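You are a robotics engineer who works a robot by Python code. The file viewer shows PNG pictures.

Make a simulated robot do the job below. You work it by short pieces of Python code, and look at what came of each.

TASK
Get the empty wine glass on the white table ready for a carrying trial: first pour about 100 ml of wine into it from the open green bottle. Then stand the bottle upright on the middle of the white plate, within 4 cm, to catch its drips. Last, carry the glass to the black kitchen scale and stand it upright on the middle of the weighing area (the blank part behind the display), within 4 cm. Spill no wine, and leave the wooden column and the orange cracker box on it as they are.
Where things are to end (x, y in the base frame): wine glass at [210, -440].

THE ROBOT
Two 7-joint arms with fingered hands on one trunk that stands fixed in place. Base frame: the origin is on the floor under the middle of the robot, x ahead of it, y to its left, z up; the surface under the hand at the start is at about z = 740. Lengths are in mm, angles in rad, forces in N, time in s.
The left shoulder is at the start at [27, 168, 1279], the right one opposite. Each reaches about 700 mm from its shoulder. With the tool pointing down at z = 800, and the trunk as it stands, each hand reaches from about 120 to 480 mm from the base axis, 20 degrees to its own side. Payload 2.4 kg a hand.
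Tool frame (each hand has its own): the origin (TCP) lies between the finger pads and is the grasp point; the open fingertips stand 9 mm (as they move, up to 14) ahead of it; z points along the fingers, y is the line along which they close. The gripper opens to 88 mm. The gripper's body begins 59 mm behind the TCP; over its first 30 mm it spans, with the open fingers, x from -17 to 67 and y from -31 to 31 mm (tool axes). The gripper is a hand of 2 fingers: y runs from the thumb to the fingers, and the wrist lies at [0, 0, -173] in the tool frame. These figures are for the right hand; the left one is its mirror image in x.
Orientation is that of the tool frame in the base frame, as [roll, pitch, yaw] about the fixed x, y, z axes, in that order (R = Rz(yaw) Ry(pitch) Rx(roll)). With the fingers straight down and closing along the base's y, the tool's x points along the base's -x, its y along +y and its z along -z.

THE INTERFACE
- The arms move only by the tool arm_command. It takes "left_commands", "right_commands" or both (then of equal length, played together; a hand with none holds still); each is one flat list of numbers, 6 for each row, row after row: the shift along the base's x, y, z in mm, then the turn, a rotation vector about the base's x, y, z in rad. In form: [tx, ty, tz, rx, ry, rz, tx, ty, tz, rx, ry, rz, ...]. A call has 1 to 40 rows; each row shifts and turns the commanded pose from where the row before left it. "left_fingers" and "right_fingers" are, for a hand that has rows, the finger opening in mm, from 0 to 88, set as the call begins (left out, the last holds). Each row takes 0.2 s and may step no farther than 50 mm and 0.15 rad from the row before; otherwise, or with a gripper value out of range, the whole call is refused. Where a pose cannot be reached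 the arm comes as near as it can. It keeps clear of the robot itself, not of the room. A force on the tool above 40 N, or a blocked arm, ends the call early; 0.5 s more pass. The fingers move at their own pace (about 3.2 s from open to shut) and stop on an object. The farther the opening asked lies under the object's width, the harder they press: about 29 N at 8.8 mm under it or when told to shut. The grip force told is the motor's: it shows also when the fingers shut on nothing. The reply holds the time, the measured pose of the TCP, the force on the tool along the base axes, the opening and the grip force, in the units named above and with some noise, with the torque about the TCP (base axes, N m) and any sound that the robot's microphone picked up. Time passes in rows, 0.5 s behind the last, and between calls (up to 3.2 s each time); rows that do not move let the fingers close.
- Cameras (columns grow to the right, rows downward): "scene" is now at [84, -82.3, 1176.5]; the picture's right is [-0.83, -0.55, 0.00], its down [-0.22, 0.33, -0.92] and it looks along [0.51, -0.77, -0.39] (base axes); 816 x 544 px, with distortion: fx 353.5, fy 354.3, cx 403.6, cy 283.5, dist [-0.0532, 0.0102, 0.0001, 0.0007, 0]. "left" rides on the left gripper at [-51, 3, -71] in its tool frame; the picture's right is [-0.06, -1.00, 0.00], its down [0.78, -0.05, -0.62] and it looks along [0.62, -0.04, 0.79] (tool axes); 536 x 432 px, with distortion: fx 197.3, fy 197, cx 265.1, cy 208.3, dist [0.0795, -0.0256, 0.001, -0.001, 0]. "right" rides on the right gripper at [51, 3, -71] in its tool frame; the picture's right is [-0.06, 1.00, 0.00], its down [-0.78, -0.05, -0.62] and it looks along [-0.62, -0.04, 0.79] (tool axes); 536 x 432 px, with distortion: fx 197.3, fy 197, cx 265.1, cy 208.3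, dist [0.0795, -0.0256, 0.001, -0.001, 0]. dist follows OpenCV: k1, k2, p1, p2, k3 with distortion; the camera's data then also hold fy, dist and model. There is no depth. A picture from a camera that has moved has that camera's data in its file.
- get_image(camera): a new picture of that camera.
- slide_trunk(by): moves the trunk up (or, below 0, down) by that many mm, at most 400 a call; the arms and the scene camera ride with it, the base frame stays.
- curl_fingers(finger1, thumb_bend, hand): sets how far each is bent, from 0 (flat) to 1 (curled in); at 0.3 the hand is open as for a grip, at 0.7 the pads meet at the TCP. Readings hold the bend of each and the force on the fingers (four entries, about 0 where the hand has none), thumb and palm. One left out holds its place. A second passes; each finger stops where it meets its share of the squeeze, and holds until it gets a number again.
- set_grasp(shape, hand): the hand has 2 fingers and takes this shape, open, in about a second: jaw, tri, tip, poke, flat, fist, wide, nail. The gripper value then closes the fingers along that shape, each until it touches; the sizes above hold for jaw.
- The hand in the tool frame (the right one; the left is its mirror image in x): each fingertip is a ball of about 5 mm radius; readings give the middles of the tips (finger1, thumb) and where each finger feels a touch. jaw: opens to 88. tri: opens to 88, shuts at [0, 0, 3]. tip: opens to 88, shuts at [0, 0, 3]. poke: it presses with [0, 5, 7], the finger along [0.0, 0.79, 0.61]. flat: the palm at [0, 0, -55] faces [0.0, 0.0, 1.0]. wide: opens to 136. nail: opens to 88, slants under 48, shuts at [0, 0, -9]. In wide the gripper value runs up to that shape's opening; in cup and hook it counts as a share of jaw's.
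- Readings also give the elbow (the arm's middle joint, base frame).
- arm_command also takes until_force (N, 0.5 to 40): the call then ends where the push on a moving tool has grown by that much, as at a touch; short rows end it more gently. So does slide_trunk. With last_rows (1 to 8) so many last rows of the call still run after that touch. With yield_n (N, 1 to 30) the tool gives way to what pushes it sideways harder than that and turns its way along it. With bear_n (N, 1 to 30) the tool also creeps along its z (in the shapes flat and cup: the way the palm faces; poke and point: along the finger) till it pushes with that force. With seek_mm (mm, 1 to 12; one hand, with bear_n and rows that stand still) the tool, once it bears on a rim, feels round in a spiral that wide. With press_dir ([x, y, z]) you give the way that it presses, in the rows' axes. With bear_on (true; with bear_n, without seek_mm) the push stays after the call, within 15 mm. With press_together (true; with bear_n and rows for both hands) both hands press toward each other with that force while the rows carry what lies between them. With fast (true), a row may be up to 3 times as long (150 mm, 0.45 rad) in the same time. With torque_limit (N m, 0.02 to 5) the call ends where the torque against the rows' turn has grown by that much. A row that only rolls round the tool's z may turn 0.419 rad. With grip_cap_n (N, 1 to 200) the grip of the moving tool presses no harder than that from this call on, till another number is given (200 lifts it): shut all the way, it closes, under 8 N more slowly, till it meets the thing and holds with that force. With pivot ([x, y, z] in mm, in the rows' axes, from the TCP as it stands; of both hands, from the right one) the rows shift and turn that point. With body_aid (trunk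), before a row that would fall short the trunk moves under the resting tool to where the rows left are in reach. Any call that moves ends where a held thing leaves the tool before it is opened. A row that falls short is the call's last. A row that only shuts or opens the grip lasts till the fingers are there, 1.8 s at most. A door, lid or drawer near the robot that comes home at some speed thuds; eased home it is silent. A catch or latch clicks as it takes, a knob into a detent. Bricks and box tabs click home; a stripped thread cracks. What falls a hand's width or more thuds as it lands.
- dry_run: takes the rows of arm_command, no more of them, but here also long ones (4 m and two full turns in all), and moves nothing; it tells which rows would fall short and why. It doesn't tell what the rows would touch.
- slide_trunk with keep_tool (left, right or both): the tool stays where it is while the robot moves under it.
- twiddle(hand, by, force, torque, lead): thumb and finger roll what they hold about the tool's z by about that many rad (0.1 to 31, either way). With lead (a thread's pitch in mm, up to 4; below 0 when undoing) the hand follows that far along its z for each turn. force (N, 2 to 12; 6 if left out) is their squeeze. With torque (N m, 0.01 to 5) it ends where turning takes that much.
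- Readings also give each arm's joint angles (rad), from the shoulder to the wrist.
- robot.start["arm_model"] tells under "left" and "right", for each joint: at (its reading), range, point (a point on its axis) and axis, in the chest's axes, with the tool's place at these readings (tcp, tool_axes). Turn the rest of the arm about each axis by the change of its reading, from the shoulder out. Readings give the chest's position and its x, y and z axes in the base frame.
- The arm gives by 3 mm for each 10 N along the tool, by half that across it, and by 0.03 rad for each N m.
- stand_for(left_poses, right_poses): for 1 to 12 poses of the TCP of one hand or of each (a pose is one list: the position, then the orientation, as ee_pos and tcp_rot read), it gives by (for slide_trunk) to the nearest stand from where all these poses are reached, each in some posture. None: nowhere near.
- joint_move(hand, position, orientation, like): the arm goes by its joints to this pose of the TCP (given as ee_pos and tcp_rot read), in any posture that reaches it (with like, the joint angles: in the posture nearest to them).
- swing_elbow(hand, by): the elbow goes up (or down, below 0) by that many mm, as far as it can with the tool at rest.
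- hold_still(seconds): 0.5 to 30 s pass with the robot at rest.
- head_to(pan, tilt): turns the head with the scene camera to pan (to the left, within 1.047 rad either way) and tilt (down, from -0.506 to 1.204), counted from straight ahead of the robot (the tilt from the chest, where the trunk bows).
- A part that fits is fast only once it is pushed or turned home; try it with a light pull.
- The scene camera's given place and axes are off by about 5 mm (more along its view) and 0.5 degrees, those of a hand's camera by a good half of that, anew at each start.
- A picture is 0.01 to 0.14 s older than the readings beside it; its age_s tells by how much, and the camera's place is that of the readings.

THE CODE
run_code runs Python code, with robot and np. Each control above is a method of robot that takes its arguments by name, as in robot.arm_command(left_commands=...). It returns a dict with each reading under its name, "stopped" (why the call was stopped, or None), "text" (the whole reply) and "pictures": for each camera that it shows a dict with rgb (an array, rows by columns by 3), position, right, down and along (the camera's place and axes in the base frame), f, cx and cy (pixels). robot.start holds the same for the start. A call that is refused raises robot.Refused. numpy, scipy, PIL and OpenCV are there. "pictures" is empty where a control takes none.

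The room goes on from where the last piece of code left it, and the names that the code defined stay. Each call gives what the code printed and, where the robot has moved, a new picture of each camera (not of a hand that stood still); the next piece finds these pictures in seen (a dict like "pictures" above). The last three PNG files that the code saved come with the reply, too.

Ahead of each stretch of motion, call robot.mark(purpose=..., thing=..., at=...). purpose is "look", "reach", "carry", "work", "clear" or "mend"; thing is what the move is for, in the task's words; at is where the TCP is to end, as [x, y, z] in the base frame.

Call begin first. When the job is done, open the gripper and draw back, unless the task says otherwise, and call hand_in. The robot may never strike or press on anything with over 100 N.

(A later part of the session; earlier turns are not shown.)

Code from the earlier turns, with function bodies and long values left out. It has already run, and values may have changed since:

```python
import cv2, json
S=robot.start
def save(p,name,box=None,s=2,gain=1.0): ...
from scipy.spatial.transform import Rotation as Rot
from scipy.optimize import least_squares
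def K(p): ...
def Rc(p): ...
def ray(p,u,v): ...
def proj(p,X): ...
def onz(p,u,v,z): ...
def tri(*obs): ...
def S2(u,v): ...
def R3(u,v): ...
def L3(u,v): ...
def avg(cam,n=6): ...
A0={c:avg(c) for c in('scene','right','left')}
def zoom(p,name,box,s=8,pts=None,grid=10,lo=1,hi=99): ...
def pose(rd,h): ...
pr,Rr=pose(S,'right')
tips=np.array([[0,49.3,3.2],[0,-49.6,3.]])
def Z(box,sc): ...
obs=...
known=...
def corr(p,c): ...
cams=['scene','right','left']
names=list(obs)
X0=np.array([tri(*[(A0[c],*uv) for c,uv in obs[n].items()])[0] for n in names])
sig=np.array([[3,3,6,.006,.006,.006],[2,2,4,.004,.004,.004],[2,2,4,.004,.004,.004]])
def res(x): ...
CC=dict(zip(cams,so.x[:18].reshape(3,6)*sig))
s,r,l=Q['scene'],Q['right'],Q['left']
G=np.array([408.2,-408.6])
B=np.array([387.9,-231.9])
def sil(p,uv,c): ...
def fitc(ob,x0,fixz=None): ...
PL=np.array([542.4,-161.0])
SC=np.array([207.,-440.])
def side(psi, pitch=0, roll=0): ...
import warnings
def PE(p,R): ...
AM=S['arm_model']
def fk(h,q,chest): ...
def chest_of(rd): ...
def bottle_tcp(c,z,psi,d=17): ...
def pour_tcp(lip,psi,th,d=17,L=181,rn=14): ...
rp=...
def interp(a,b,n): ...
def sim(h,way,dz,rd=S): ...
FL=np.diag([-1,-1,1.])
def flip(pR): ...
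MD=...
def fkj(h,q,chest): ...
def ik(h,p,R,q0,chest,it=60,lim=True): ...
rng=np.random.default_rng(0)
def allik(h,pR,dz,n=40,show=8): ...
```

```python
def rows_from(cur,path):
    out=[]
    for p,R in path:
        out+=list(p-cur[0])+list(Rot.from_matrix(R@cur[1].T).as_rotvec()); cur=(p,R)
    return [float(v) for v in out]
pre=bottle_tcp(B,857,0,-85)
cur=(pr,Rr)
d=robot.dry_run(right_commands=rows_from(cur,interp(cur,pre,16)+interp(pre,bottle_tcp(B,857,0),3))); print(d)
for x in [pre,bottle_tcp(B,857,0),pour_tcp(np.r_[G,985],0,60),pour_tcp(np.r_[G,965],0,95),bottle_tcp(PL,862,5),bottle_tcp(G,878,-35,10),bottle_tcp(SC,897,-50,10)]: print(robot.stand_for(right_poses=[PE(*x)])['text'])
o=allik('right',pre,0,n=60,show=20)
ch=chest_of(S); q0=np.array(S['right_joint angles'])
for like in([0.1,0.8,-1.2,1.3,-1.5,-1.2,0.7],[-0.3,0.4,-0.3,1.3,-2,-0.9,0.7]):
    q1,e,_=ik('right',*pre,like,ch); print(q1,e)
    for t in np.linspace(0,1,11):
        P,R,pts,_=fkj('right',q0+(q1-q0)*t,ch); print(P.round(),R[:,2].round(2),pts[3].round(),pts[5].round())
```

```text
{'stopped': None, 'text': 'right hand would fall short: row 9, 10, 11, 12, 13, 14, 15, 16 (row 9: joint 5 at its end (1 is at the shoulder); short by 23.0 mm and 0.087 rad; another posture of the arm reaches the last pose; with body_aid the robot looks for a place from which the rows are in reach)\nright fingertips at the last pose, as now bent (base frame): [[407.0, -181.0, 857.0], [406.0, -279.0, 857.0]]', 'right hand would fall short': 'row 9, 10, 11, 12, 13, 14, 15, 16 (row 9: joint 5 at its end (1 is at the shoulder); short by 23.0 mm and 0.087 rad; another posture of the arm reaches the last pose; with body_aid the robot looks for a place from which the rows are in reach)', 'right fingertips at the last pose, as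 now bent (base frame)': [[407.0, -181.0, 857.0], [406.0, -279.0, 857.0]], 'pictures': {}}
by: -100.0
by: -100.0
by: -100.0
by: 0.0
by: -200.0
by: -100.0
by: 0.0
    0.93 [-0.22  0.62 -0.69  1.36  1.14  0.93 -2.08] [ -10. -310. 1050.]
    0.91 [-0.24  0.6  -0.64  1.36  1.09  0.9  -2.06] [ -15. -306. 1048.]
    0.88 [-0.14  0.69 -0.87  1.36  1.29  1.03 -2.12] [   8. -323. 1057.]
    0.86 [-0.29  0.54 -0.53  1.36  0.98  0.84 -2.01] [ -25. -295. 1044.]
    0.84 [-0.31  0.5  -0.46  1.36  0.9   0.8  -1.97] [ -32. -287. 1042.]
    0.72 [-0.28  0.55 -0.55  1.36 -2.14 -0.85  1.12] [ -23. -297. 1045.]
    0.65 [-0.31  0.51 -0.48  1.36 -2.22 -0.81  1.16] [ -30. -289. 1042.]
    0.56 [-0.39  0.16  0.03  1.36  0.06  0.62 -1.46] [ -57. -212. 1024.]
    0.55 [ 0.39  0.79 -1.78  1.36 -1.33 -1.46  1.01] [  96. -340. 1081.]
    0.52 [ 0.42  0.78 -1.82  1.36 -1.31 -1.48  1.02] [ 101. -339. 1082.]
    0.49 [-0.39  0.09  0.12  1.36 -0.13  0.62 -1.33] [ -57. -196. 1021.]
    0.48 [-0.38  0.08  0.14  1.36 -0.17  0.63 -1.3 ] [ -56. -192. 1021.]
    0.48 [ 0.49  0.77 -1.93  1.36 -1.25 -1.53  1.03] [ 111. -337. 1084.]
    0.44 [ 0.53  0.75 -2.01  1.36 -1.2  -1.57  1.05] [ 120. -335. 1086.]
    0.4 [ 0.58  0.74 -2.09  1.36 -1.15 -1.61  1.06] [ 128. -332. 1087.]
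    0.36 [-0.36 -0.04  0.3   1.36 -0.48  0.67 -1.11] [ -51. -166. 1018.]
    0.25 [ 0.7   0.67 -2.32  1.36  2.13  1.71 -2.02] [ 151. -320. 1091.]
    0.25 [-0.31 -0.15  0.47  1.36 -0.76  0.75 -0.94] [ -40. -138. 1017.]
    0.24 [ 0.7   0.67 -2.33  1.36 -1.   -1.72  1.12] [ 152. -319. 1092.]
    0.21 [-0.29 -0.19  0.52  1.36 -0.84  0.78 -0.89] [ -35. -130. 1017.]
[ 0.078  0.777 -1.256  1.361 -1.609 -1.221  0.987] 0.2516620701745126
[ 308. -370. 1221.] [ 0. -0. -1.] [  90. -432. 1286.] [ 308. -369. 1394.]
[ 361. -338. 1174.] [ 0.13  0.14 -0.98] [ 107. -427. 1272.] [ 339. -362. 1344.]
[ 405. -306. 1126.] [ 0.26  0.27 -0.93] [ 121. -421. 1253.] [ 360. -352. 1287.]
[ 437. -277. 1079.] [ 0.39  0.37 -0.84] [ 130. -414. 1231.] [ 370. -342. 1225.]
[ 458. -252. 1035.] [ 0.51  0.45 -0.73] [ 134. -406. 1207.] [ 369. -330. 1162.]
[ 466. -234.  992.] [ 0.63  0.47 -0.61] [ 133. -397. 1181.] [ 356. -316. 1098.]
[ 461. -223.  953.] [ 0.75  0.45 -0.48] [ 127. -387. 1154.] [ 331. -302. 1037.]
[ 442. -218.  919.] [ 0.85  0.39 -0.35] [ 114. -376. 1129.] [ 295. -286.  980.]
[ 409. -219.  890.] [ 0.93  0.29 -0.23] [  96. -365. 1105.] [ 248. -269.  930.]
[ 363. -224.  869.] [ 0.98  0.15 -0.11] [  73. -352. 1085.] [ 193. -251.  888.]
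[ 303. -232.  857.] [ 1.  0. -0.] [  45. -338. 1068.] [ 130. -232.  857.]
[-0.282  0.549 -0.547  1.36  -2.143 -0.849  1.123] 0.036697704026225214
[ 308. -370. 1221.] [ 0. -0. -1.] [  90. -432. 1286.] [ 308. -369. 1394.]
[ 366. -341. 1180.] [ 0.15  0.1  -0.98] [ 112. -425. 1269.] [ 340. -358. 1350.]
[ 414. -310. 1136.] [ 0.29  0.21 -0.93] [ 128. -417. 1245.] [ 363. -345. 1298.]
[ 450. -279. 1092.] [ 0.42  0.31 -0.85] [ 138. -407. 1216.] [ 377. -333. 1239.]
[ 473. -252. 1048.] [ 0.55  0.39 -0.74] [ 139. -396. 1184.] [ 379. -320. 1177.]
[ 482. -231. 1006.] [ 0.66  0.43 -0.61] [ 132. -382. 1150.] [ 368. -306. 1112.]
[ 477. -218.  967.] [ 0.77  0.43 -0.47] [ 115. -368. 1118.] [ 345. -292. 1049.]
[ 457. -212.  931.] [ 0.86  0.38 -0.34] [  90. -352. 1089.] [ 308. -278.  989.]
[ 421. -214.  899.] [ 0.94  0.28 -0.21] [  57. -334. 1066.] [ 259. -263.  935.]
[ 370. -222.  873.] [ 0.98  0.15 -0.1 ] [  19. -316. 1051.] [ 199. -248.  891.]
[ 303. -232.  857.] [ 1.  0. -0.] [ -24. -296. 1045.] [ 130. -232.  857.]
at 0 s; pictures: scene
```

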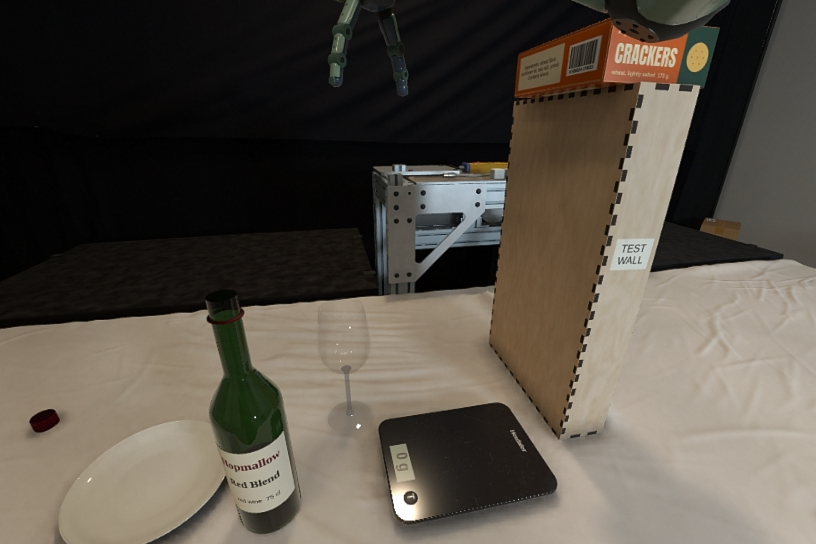

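```python
def wristpath(q0,q1,ch,n,off0,h='right'):
    P0_=fkj(h,q0,ch)[0]; P1_=fkj(h,q1,ch)[0]; out=[];qs=[]
    for u in np.linspace(0,1,n+1)[1:]:
        t=.5*u+.5*(3*u*u-2*u**3); q=q0+(q1-q0)*t; tg=P0_+(P1_-P0_)*t
        for i in range(30):
            P,R,pts,J=fkj(h,q,ch); q[:4]+=np.linalg.pinv(J[:3,:4])@(tg-P)*.6
        out.append((P+off0*(1-t),R)); qs.append(q)
    return out,np.array(qs)
off0=pr-fkj('right',q0,ch)[0]
rest=[bottle_tcp(B,857,0),bottle_tcp(B+[10,20],940,0),pour_tcp(np.r_[G+[0,20],995],0,60),pour_tcp(np.r_[G,965],0,80),pour_tcp(np.r_[G,965],0,100),bottle_tcp(B+[30,20],980,0)]
cands=[]
for like in([0.1,0.8,-1.2,1.3,-1.5,-1.2,0.7],[-0.3,0.4,-0.3,1.3,-2,-0.9,0.7],[0.42,0.78,-1.82,1.36,-1.31,-1.48,1.02],[-0.22,0.62,-0.69,1.36,1.14,0.93,-2.08],[-0.39,0.16,0.03,1.36,0.06,0.62,-1.46]):
    q1,e,_=ik('right',*pre,like,ch)
    path,qs=wristpath(q0,q1,ch,22,off0); rw=np.array(rows_from(cur,path)).reshape(-1,6)
    print(q1,'turn total',np.linalg.norm(rw[:,3:],axis=1).sum().round(2),np.linalg.norm(rw[:,3:],axis=1).max().round(3))
    for (p,R),q in list(zip(path,qs))[2::4]: print('  ',p.round(),R[:,2].round(2),R[:,1].round(2),q.round(2))
    print(robot.dry_run(right_commands=rows_from(cur,path+rest))['text']); cands.append(path)
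```

```text
[ 0.078  0.777 -1.256  1.361 -1.609 -1.221  0.987] turn total 1.95 0.121
   [ 311. -359. 1186.] [ 0.15  0.02 -0.99] [-0.13  0.99 -0.  ] [ 1.35  1.56 -1.02  1.99 -1.49  1.71  1.88]
   [ 309. -333. 1119.] [ 0.33  0.16 -0.93] [-0.31  0.95  0.05] [ 1.06  1.75 -1.08  2.16 -1.52  1.11  1.69]
   [ 307. -302. 1039.] [ 0.5   0.35 -0.79] [-0.44  0.89  0.12] [ 0.66  1.76 -1.18  2.17 -1.54  0.39  1.48]
   [ 305. -271.  958.] [ 0.74  0.43 -0.52] [-0.43  0.89  0.14] [ 0.28  1.52 -1.23  2.   -1.57 -0.32  1.26]
   [ 304. -245.  891.] [ 0.96  0.22 -0.18] [-0.2   0.97  0.09] [ 0.08  1.07 -1.24  1.67 -1.6  -0.92  1.08]
every row is in reach
right fingertips at the last pose, as now bent (base frame): [[438.0, -162.0, 980.0], [437.0, -260.0, 980.0]]
[-0.282  0.549 -0.547  1.36  -2.143 -0.849  1.123] turn total 2.27 0.2
   [ 311. -359. 1186.] [ 0.14 -0.04 -0.99] [-0.14  0.99 -0.06] [ 1.3   1.55 -0.96  2.01 -1.54  1.74  1.89]
   [ 309. -333. 1119.] [ 0.31  0.02 -0.95] [-0.38  0.92 -0.1 ] [ 0.91  1.71 -0.91  2.22 -1.66  1.21  1.73]
   [ 307. -302. 1039.] [ 0.43  0.23 -0.88] [-0.6   0.8  -0.08] [ 0.36  1.75 -0.83  2.21 -1.81  0.58  1.55]
   [ 305. -271.  958.] [ 0.62  0.46 -0.63] [-0.64  0.77 -0.07] [-0.21  1.52 -0.63  2.   -1.96 -0.05  1.36]
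   [ 304. -245.  891.] [ 0.96  0.23 -0.16] [-0.23  0.97  0.02] [-0.37  0.84 -0.51  1.64 -2.08 -0.58  1.2 ]
every row is in reach
right fingertips at the last pose, as now bent (base frame): [[438.0, -162.0, 981.0], [437.0, -260.0, 981.0]]
[ 0.42   0.784 -1.82   1.36  -1.309 -1.481  1.018] turn total 1.89 0.103
   [ 311. -359. 1186.] [ 0.15  0.05 -0.99] [-0.11  0.99  0.03] [ 1.39  1.58 -1.06  1.98 -1.46  1.68  1.88]
   [ 309. -333. 1119.] [ 0.36  0.24 -0.9 ] [-0.24  0.96  0.16] [ 1.18  1.78 -1.23  2.14 -1.43  1.04  1.7 ]
   [ 307. -302. 1039.] [ 0.58  0.4  -0.71] [-0.28  0.92  0.28] [ 0.89  1.78 -1.45  2.16 -1.39  0.26  1.49]
   [ 305. -271.  958.] [ 0.81  0.36 -0.47] [-0.23  0.92  0.31] [ 0.62  1.5  -1.64  2.03 -1.36 -0.51  1.28]
   [ 304. -245.  891.] [ 0.97  0.14 -0.2 ] [-0.1   0.98  0.19] [ 0.47  1.07 -1.75  1.71 -1.33 -1.15  1.11]
right hand would fall short: row 14, 15, 16, 17, 18, 19, 20, 21, 22, 23, 24, 25, 26, 27, 28 (row 14: joint 3 at its end (1 is at the shoulder); short by 19.0 mm and 0.087 rad; another posture of the arm reaches the last pose; with body_aid the robot looks for a place from which the rows are in reach)
right fingertips at the last pose, as now bent (base frame): [[438.0, -162.0, 980.0], [437.0, -260.0, 980.0]]
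[-0.222  0.619 -0.692  1.36   1.141  0.93  -2.075] turn total 3.66 0.196
   [ 311. -359. 1186.] [-0.12  0.31 -0.94] [-0.28  0.9   0.33] [ 1.31  1.43 -0.98  1.65 -1.23  1.91  1.59]
   [ 309. -333. 1119.] [-0.16  0.79 -0.59] [-0.58  0.41  0.71] [ 0.92  1.41 -0.97  1.39 -0.75  1.71  0.84]
   [ 307. -302. 1039.] [ 0.15  0.98 -0.11] [-0.85  0.19  0.5 ] [ 0.41  1.3  -0.94  1.26 -0.17  1.47 -0.05]
   [ 305. -271.  958.] [0.67 0.71 0.2 ] [-0.74  0.64  0.2 ] [-0.01  1.05 -0.82  1.28  0.41  1.23 -0.95]
   [ 304. -245.  891.] [0.97 0.22 0.14] [-0.23  0.97  0.09] [-0.19  0.76 -0.73  1.34  0.9   1.03 -1.7 ]
every row is in reach
right fingertips at the last pose, as now bent (base frame): [[438.0, -162.0, 980.0], [437.0, -260.0, 980.0]]
[-0.39   0.161  0.033  1.361  0.061  0.623 -1.46 ] turn total 3.33 0.246
   [ 311. -359. 1186.] [-0.05  0.19 -0.98] [-0.28  0.94  0.2 ] [ 1.27  1.45 -0.92  1.76 -1.34  1.88  1.65]
   [ 309. -333. 1119.] [-0.11  0.55 -0.83] [-0.63  0.6   0.49] [ 0.82  1.46 -0.78  1.63 -1.05  1.62  1.01]
   [ 307. -302. 1039.] [ 0.05  0.84 -0.53] [-0.87  0.3   0.39] [ 0.2   1.37 -0.49  1.51 -0.71  1.32  0.25]
   [ 305. -271.  958.] [ 0.64  0.77 -0.03] [-0.77  0.64  0.09] [-0.34  0.86 -0.08  1.44 -0.37  1.01 -0.5 ]
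   [ 304. -245.  891.] [0.97 0.22 0.1 ] [-0.23  0.97  0.05] [-0.4   0.34  0.01  1.39 -0.08  0.75 -1.14]
every row is in reach
right fingertips at the last pose, as now bent (base frame): [[438.0, -162.0, 980.0], [437.0, -260.0, 980.0]]
at 0 s; pictures: scene
```

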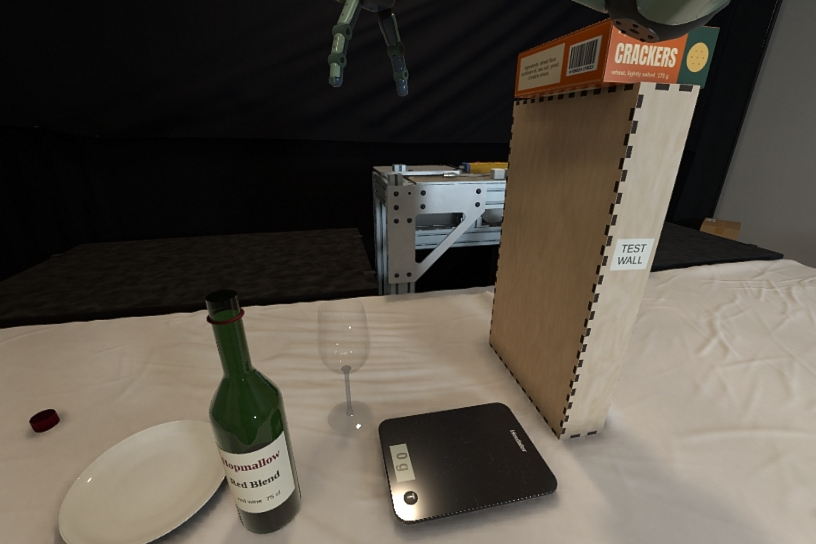

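```python
def intool(p,uv,pR,x=0):
    o,d=ray(p,*uv); o=pR[1].T@(o-pR[0]); d=pR[1].T@d; return o+d*(x-o[0])/d[0]
for xy in [(511,615),(505,690),(505,760),(520,835),(560,950),(608,1075),(1137,580),(1152,660),(1175,760),(1160,850),(1130,960),(1105,1095)]: print(xy,intool(r,R3(*xy)[1:],(pr,Rr)).round(1))
print('palm edge',[intool(r,R3(870,1180)[1:],(pr,Rr),x).round(1) for x in(0,10,17)])
def prof_b(z): # inner radius of bottle
    return np.interp(z,[0,172,215,298],[35,35,10.5,10.5])
zz,yy=np.meshgrid(np.arange(6.25,298,.5),np.arange(-35+.125,35,.25),indexing='ij')
W=2*np.sqrt(np.clip(prof_b(zz)**2-yy**2,0,None))*.5*.25/1000
def cap(th):
    t=np.radians(th); return W[(zz-298)*np.cos(t)-(yy-10.5)*np.sin(t)<0].sum()
print([(t,round(cap(t))) for t in range(60,100,2)])
hz=np.arange(841,945,.1); rg_=np.interp(hz,[839,842,848,856,865,880,900,925,945.5],[7,17,27,33,37,39,38,34.7,32])-1.5
VG=np.cumsum(np.pi*rg_**2*.1)/1000
print([(z,round(np.interp(z,hz,VG))) for z in range(850,946,5)])
zoom(s,'a.png',(200,360,310,540),7,hi=60)
```

```text
(511, 615) [  0.  -42.9   1.4]
(505, 690) [  0.  -37.7 -14. ]
(505, 760) [  0.  -33.4 -24.8]
(520, 835) [ -0.  -28.4 -33.9]
(560, 950) [  0.  -21.2 -44.3]
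(608, 1075) [  0.  -15.2 -52.4]
(1137, 580) [ 0.  44.   2.2]
(1152, 660) [  0.   38.6 -13.8]
(1175, 760) [  0.   34.2 -28.1]
(1160, 850) [  0.   28.4 -37.4]
(1130, 960) [  0.   22.2 -46. ]
(1105, 1095) [  0.   17.2 -53.8]
palm edge [array([  0. ,   1.9, -57.8]), array([ 10. ,   1.7, -59.5]), array([ 17. ,   1.5, -60.7])]
[(60, 738), (62, 737), (64, 737), (66, 736), (68, 735), (70, 734), (72, 732), (74, 724), (76, 708), (78, 683), (80, 642), (82, 577), (84, 494), (86, 402), (88, 309), (90, 218), (92, 135), (94, 65), (96, 21), (98, 5)]
[(850, 13), (855, 26), (860, 43), (865, 61), (870, 81), (875, 102), (880, 124), (885, 146), (890, 168), (895, 189), (900, 210), (905, 231), (910, 250), (915, 269), (920, 288), (925, 305), (930, 322), (935, 339), (940, 354), (945, 369)]
at 0 s; pictures: a.png
```

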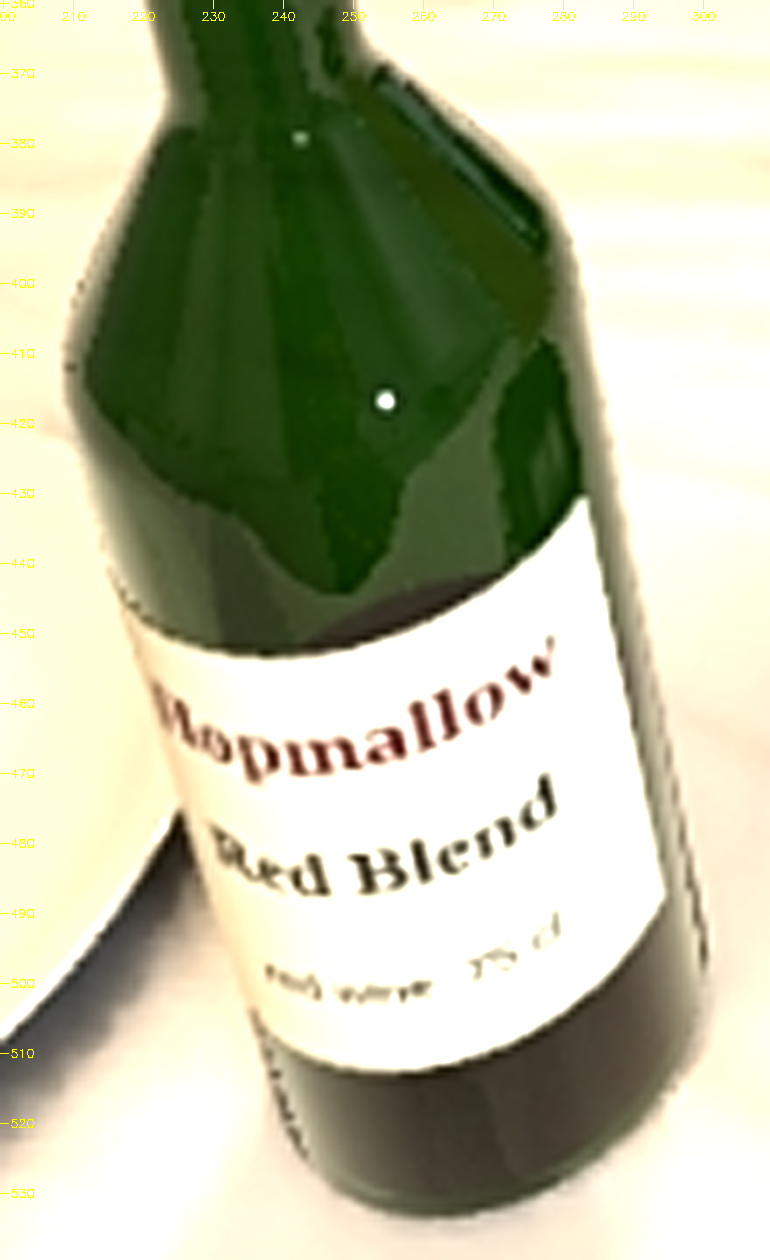

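```python
ZG=880
pre=bottle_tcp(B,ZG,0,-85)
q1,e,_=ik('right',*pre,[0.0,0.75,-1.0,1.4,-1.65,-1.1,0.9],ch)
path,qs=wristpath(q0,q1,ch,24,off0); rw=np.array(rows_from(cur,path)).reshape(-1,6)
print(q1,np.linalg.norm(rw[:,3:],axis=1).max(),np.linalg.norm(rw[:,:3],axis=1).max())
rest=[bottle_tcp(B,ZG,0,2),bottle_tcp(B+[10,0],940,0,2),pour_tcp(np.r_[G+[0,20],1020],0,60,2,158),pour_tcp(np.r_[G,965],0,80,2,158),pour_tcp(np.r_[G,965],0,100,2,158),bottle_tcp(B+[30,20],980,0)]
t=robot.dry_run(right_commands=rows_from(cur,path+rest))['text']; print(t)
def show(rd,h='right'):
    print('t',rd['clock'],'stopped',rd['stopped'])
    print('\n'.join(x for x in rd['text'].split('\n') if not x.startswith('left')))
if t.startswith('every'):
    robot.mark(purpose='reach',thing='green bottle',at=[float(B[0]+2),float(B[1]),ZG])
    rd=robot.arm_command(right_commands=rows_from(cur,path),right_fingers=88); show(rd); CMD=path[-1]
```

```text
[-0.067  0.81  -1.033  1.507 -1.675 -1.109  0.916] 0.12361768223015707 19.143499569753633
every row is in reach
right fingertips at the last pose, as now bent (base frame): [[438.0, -162.0, 981.0], [437.0, -260.0, 981.0]]
t 5.8 stopped None
clock: 5.8
right_ee_pos: [302.0, -231.0, 880.0]
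right_tcp_rot: [1.835, 1.567, 1.834]
right_ft_force: [0.6, 0.1, -0.6]
right_moment: [0.01, 0.0, -0.05]
right_gripper_width: 88.1
right_grip_force: 0.1
right_shape: jaw
right_bend: [0.3, 0.3]
right_finger forces: [0.1, 0.1, 0.0, 0.0, 0.0, 0.1]
right_fingertips: [[0.0, 49.5, 4.0], [0.1, -50.3, 3.2]]
right_joint angles: [0.407, 0.866, -1.768, 1.522, -1.332, -1.47, 0.927]
right_elbow: [95.2, -353.9, 1096.1]
right joints allow a turn about the tool's z of: [2.094, -4.014]
trunk travel left (down, up): [-508.0, 342.0]
chest position: [9.6, -2.7, 1278.4]
chest axes: [[0.9995, 0.0, -0.0306], [0.0, 1.0, 0.0013], [0.0306, -0.0013, 0.9995]]
head pan, tilt: [-0.988, 0.4]
at 6 s; pictures: scene, right
```

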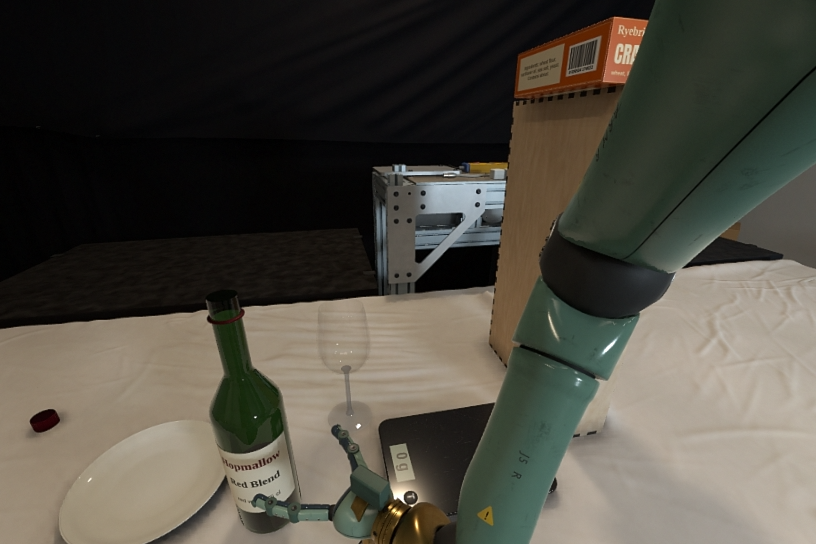

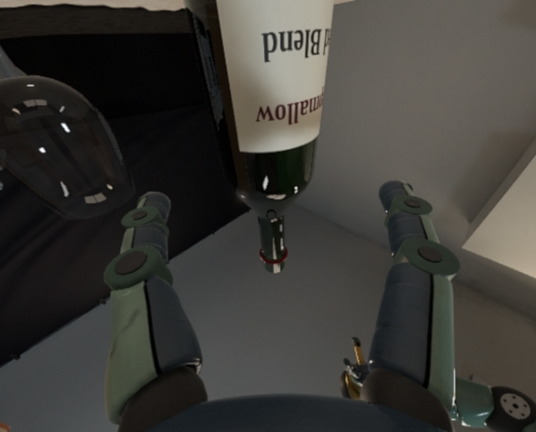

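```python
g=robot.get_image(camera='right'); print(g.keys(), g['text'][:600])
A1={c:avg(c,5) for c in('scene','right')}; Q1={c:corr(A1[c],CC[c]) for c in A1}
def circ(c,z,r,n=48):
    a=np.linspace(0,2*np.pi,n,endpoint=False); return np.c_[c[0]+r*np.cos(a),c[1]+r*np.sin(a),np.full(n,z)]
BM=np.vstack([circ([0,0],z,r_) for z,r_ in[(0,38),(41,38),(137,38),(172,37.5),(215,14),(277.5,17),(297.7,14.3)]])
GM=np.vstack([circ([0,0],z-740,r_) for z,r_ in[(743,36.6),(838.4,8),(880,39),(945.5,32)]])
X=np.vstack([BM+np.r_[B,740],GM[48:]+np.r_[G,740]])
q=dict(Q1['right']); q['f32']=255*(q['f32']/255)**.6
zoom(q,'a.png',(0,0,430,290),4,pts=proj(q,X),grid=20)
zoom(Q1['scene'],'b.png',(190,280,460,544),5,pts=proj(Q1['scene'],np.vstack([X,pose(rd,'right')[0]+tips@pose(rd,'right')[1].T])),grid=20)
```

```text
dict_keys(['stopped', 'text', 'taken', 'pictures']) taken
at 6 s; pictures: a.png, b.png
```

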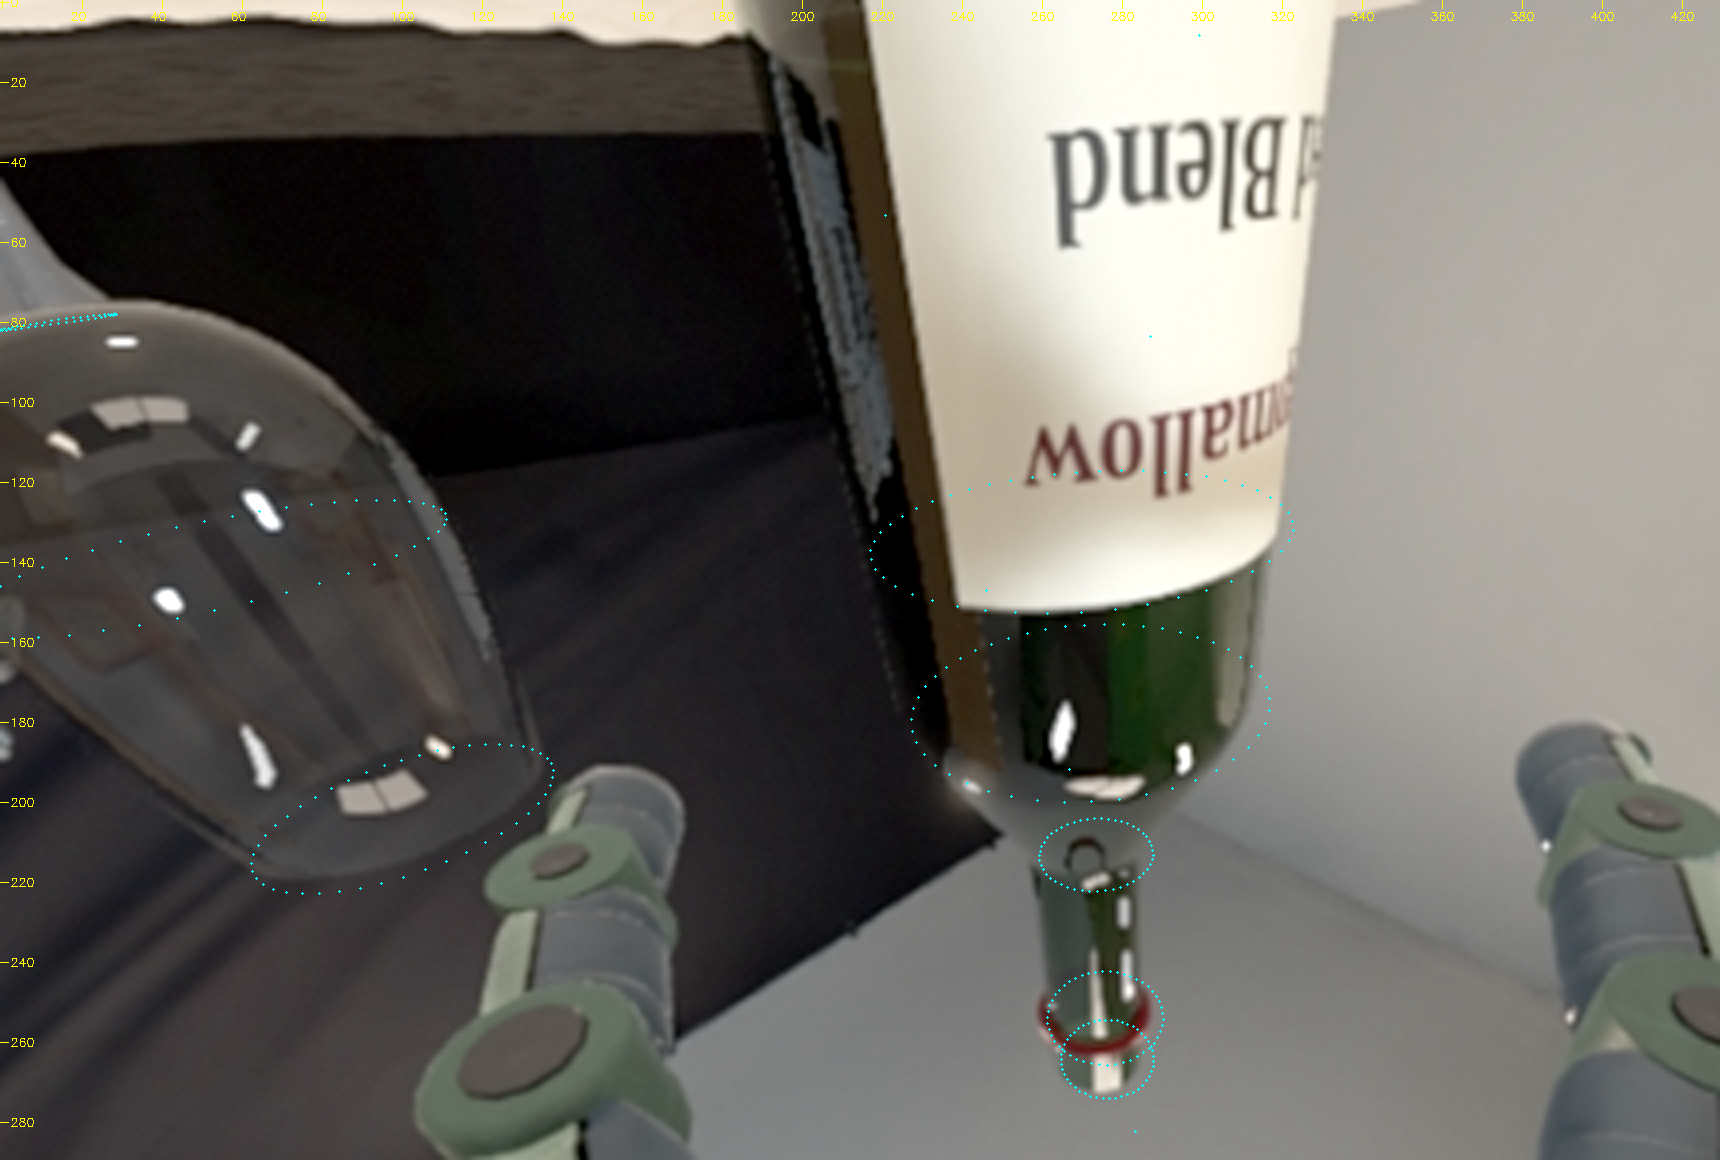

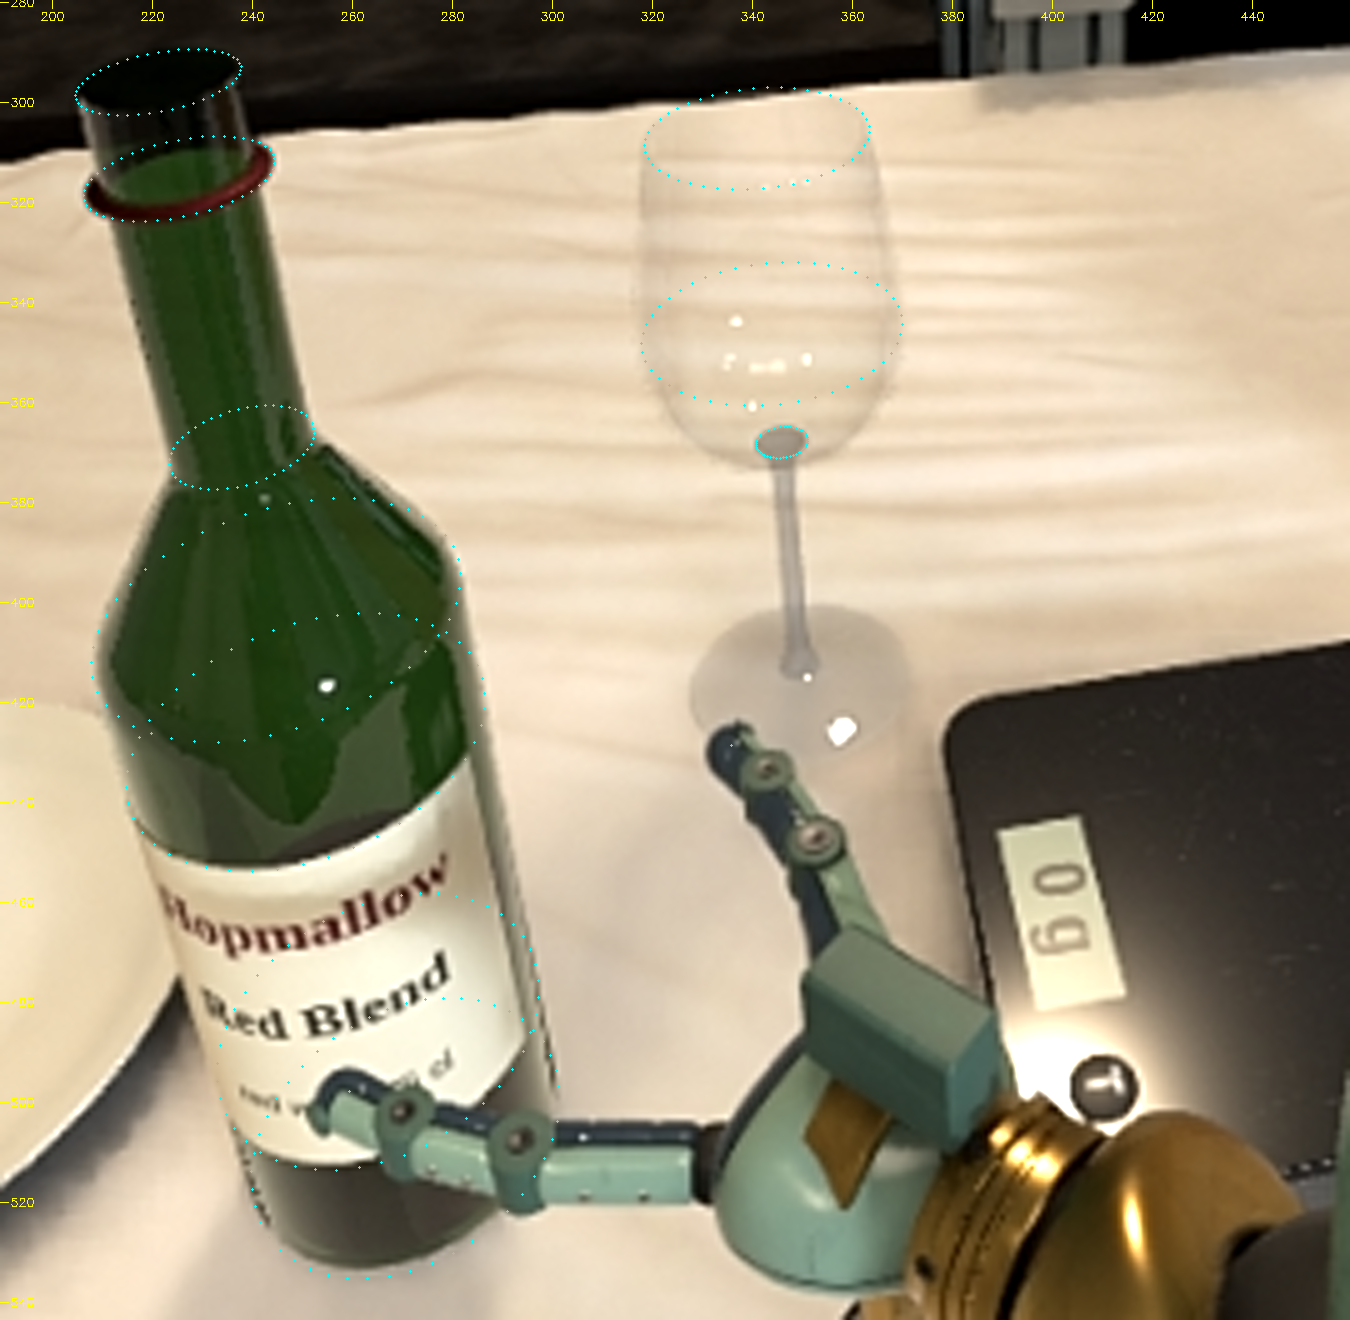

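```python
z4=Z((0,0),4); z5=Z((190,280),5)
V={'scene':A0['scene'],'right':A0['right'],'left':A0['left'],'right1':A1['right'],'scene1':A1['scene']}
obs['ring']['right1']=z4(1094,1012); obs['lab1']['right1']=z4(957,604)
obs['stem']['right1']=z4(55,308)
obs['T']['scene1']=z5(1103,1086); obs['d1']['scene1']=z5(996,829); obs['stem']['scene1']=z5(781,441); obs['lab2']['scene1']=z5(526,1043)
p1,R1=pose(rd,'right')
known2=known+[('scene1',p1+R1@tips[0],z5(343,1098),1.2),('scene1',p1+R1@tips[1],z5(733,752),1.2)]
vs=list(V)
def res(x):
    C=dict(zip(cams,x[:18].reshape(3,6)*sig)); N=x[18:18+6*len(vs)].reshape(-1,6)*[.5,.5,.5,.0015,.0015,.0015]; X=x[18+6*len(vs):].reshape(-1,3)
    Q={v:corr(V[v],C[v.rstrip('0123456789')]+N[i]) for i,v in enumerate(vs)}
    e=list(x[:18+6*len(vs)]); D=dict(zip(names,X))
    for n in names:
        for c,uv in obs[n].items(): e+=list((proj(Q[c],D[n])[0]-uv)/(3 if (n,c)==('stem','right1') else .5))
    for c,P,uv,sg in known2: e+=list((proj(Q[c],P)[0]-uv)/sg)
    e+=[(D['cn'][2]-D['cf'][2])/1,(D['cn'][2]-740)/4]+[(D[k][2]-D['d1'][2])/.3 for k in('d2','d3','d4')]
    e+=list((D['ring']-D['mouth'])[:2]/.3)+list((D['lab1']-D['lab2'])[:2]/.3)
    return np.array(e)
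so=least_squares(res,np.r_[np.zeros(18+6*len(vs)),X0.ravel()])
CC=dict(zip(cams,so.x[:18].reshape(3,6)*sig)); print(CC,so.cost)
D=dict(zip(names,so.x[18+6*len(vs):].reshape(-1,3)))
for n in D: print(n,D[n])
q=corr(A1['right'],CC['right']); 
for xy in [(1337,15),(1280,520),(1258,660),(745,15),(850,480),(900,700)]: print(sil(q,z4(*xy),D['ring'][:2]))
for xy in [(150,300),(230,318),(310,365),(380,430),(440,510),(490,620),(540,760),(10,680),(130,785),(260,868)]: print('g',sil(q,z4(*xy),D['stem'][:2]))
```

```text
{'scene': array([-1.872, -0.608,  0.642,  0.005, -0.   ,  0.002]), 'right': array([-1.201, -2.802,  4.809,  0.003,  0.003,  0.001]), 'left': array([-0.33 ,  0.67 , -6.149,  0.002, -0.004, -0.001])} 14.931696426716378
d1 [ 309.523 -383.621  758.521]
d2 [ 291.678 -401.695  758.497]
d3 [ 248.483 -358.206  758.529]
d4 [ 265.93  -340.548  758.56 ]
T [ 239.456 -331.856  760.218]
cn [ 103.813 -549.663  740.77 ]
cf [ 297.12  -750.331  740.993]
stem [ 409.202 -409.87   838.745]
ring [ 388.317 -232.937 1017.44 ]
mouth [ 388.241 -232.923 1037.795]
cap [ 813.522 -104.771  748.751]
lab1 [ 353.891 -249.304  877.122]
lab2 [ 353.894 -249.336  781.806]
[ 37.467 817.521]
[ 37.417 876.278]
[ 36.159 902.5  ]
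[ 36.626 812.91 ]
[ 36.898 864.958]
[ 36.908 905.801]
g [ 13.888 838.01 ]
g [ 23.456 841.999]
g [ 31.212 850.848]
g [ 36.438 863.527]
g [ 39.022 880.48 ]
g [ 36.839 906.487]
g [ 30.708 946.027]
g [ 38.809 892.047]
g [ 36.61  917.526]
g [ 30.265 945.528]
at 6 s; pictures: none, as the robot has not moved
```

```python
B=np.array([388.3,-232.9]); G=np.array([409.2,-409.9])
def ease(n): u=np.linspace(0,1,n+1)[1:]; return 3*u*u-2*u**3
def einterp(a,b,n):
    rv=Rot.from_matrix(b[1]@a[1].T).as_rotvec()
    return [(a[0]+(b[0]-a[0])*t,Rot.from_rotvec(rv*t).as_matrix()@a[1]) for t in ease(n)]
def go(path,**kw):
    global CMD,rd
    rd=robot.arm_command(right_commands=rows_from(CMD,path),**kw)
    CMD=path[-1] if not rd['stopped'] else pose(rd,'right'); return rd
tg=bottle_tcp(B+[0.5,-0.5],ZG,0,2)
go(einterp(CMD,tg,9)+[tg]*3); show(rd)
if not rd['stopped'] and max(rd['right_finger forces'])<1:
    go([tg]*6,right_fingers=0); show(rd)
```

```text
t 8.3 stopped None
clock: 8.3
right_ee_pos: [390.7, -231.2, 880.8]
right_tcp_rot: [1.759, 1.566, 1.757]
right_ft_force: [-1.3, 0.1, 0.1]
right_mean force: [0.1, -0.11, 0.46]
right_moment: [0.01, 0.0, -0.01]
right_gripper_width: 88.1
right_grip_force: 0.1
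right_shape: jaw
right_bend: [0.3, 0.3]
right_finger forces: [0.0, 0.0, 0.0, 0.1, 0.0, 0.0]
right_fingertips: [[0.0, 49.5, 4.0], [0.1, -50.3, 3.2]]
right_joint angles: [0.562, 0.768, -1.724, 1.325, -1.248, -1.269, 0.995]
right_elbow: [132.9, -338.0, 1093.4]
right joints allow a turn about the tool's z of: [1.92, -4.189]
trunk travel left (down, up): [-508.0, 342.0]
chest position: [10.0, -2.6, 1278.1]
chest axes: [[0.9995, 0.0, -0.031], [0.0, 1.0, 0.0013], [0.031, -0.0013, 0.9995]]
head pan, tilt: [-0.988, 0.4]
t 10.7 stopped None
clock: 10.7
right_ee_pos: [390.6, -231.3, 880.8]
right_tcp_rot: [2.516, 1.568, 2.51]
right_ft_force: [-0.5, -0.7, 1.0]
right_mean force: [0.01, -0.89, 0.39]
right_moment: [-0.04, 0.0, 0.03]
right_gripper_width: 63.7
right_grip_force: 29.2
right_shape: jaw
right_bend: [0.4, 0.42]
right_finger forces: [28.4, 0.1, 0.1, 0.1, 30.0, 0.0]
right_fingertips: [[0.1, 37.7, 3.6], [-0.1, -38.7, 2.7]]
right_touch: [[-0.1, 35.6, 3.8], [-0.2, -35.2, 2.2]]
right_joint angles: [0.562, 0.77, -1.724, 1.325, -1.248, -1.269, 0.993]
right_elbow: [132.9, -338.0, 1093.4]
right joints allow a turn about the tool's z of: [1.92, -4.189]
trunk travel left (down, up): [-508.0, 342.0]
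chest position: [9.9, -3.0, 1278.1]
chest axes: [[0.9995, 0.0, -0.0309], [0.0, 1.0, 0.0015], [0.0309, -0.0015, 0.9995]]
head pan, tilt: [-0.988, 0.4]
at 11 s; pictures: scene, right
```

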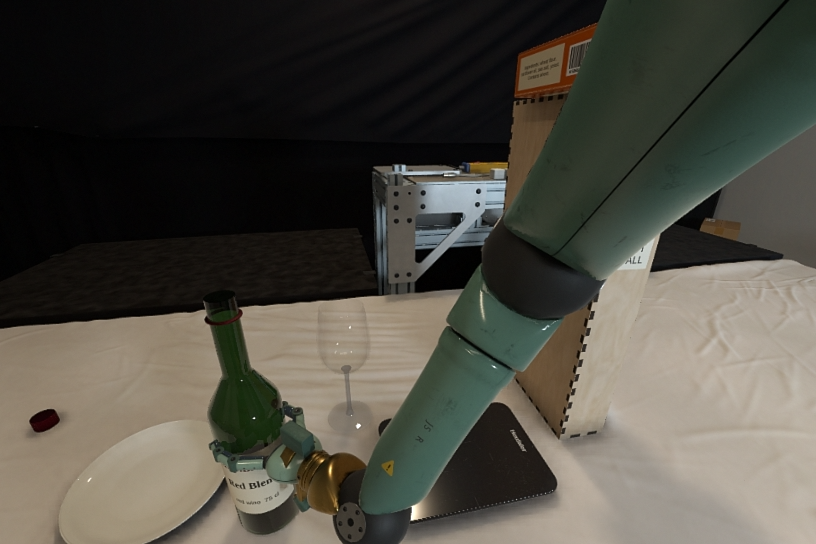

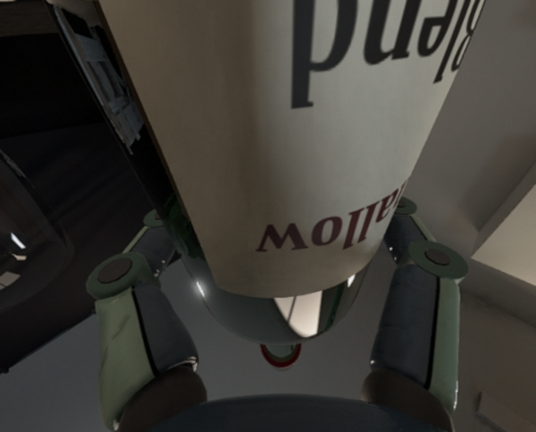

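```python
A2={c:avg(c,4) for c in('scene','right','left')}; Q2={c:corr(A2[c],CC[c]) for c in A2}
pg,Rg=pose(rd,'right'); rd_grasp=rd
X=np.vstack([BM+np.r_[B,740],GM[48:]+np.r_[G,740],pg+np.array(rd['right_fingertips'])@Rg.T])
zoom(Q2['scene'],'a.png',(190,280,460,544),5,pts=proj(Q2['scene'],X),grid=20)
q=dict(Q2['right']); q['f32']=255*(q['f32']/255)**.6
zoom(q,'b.png',(0,0,536,432),3,pts=proj(q,X[96:]),grid=20)
zoom(Q2['left'],'c.png',(300,20,536,200),6,pts=proj(Q2['left'],X),grid=20)
```

```text
at 11 s; pictures: a.png, b.png, c.png
```

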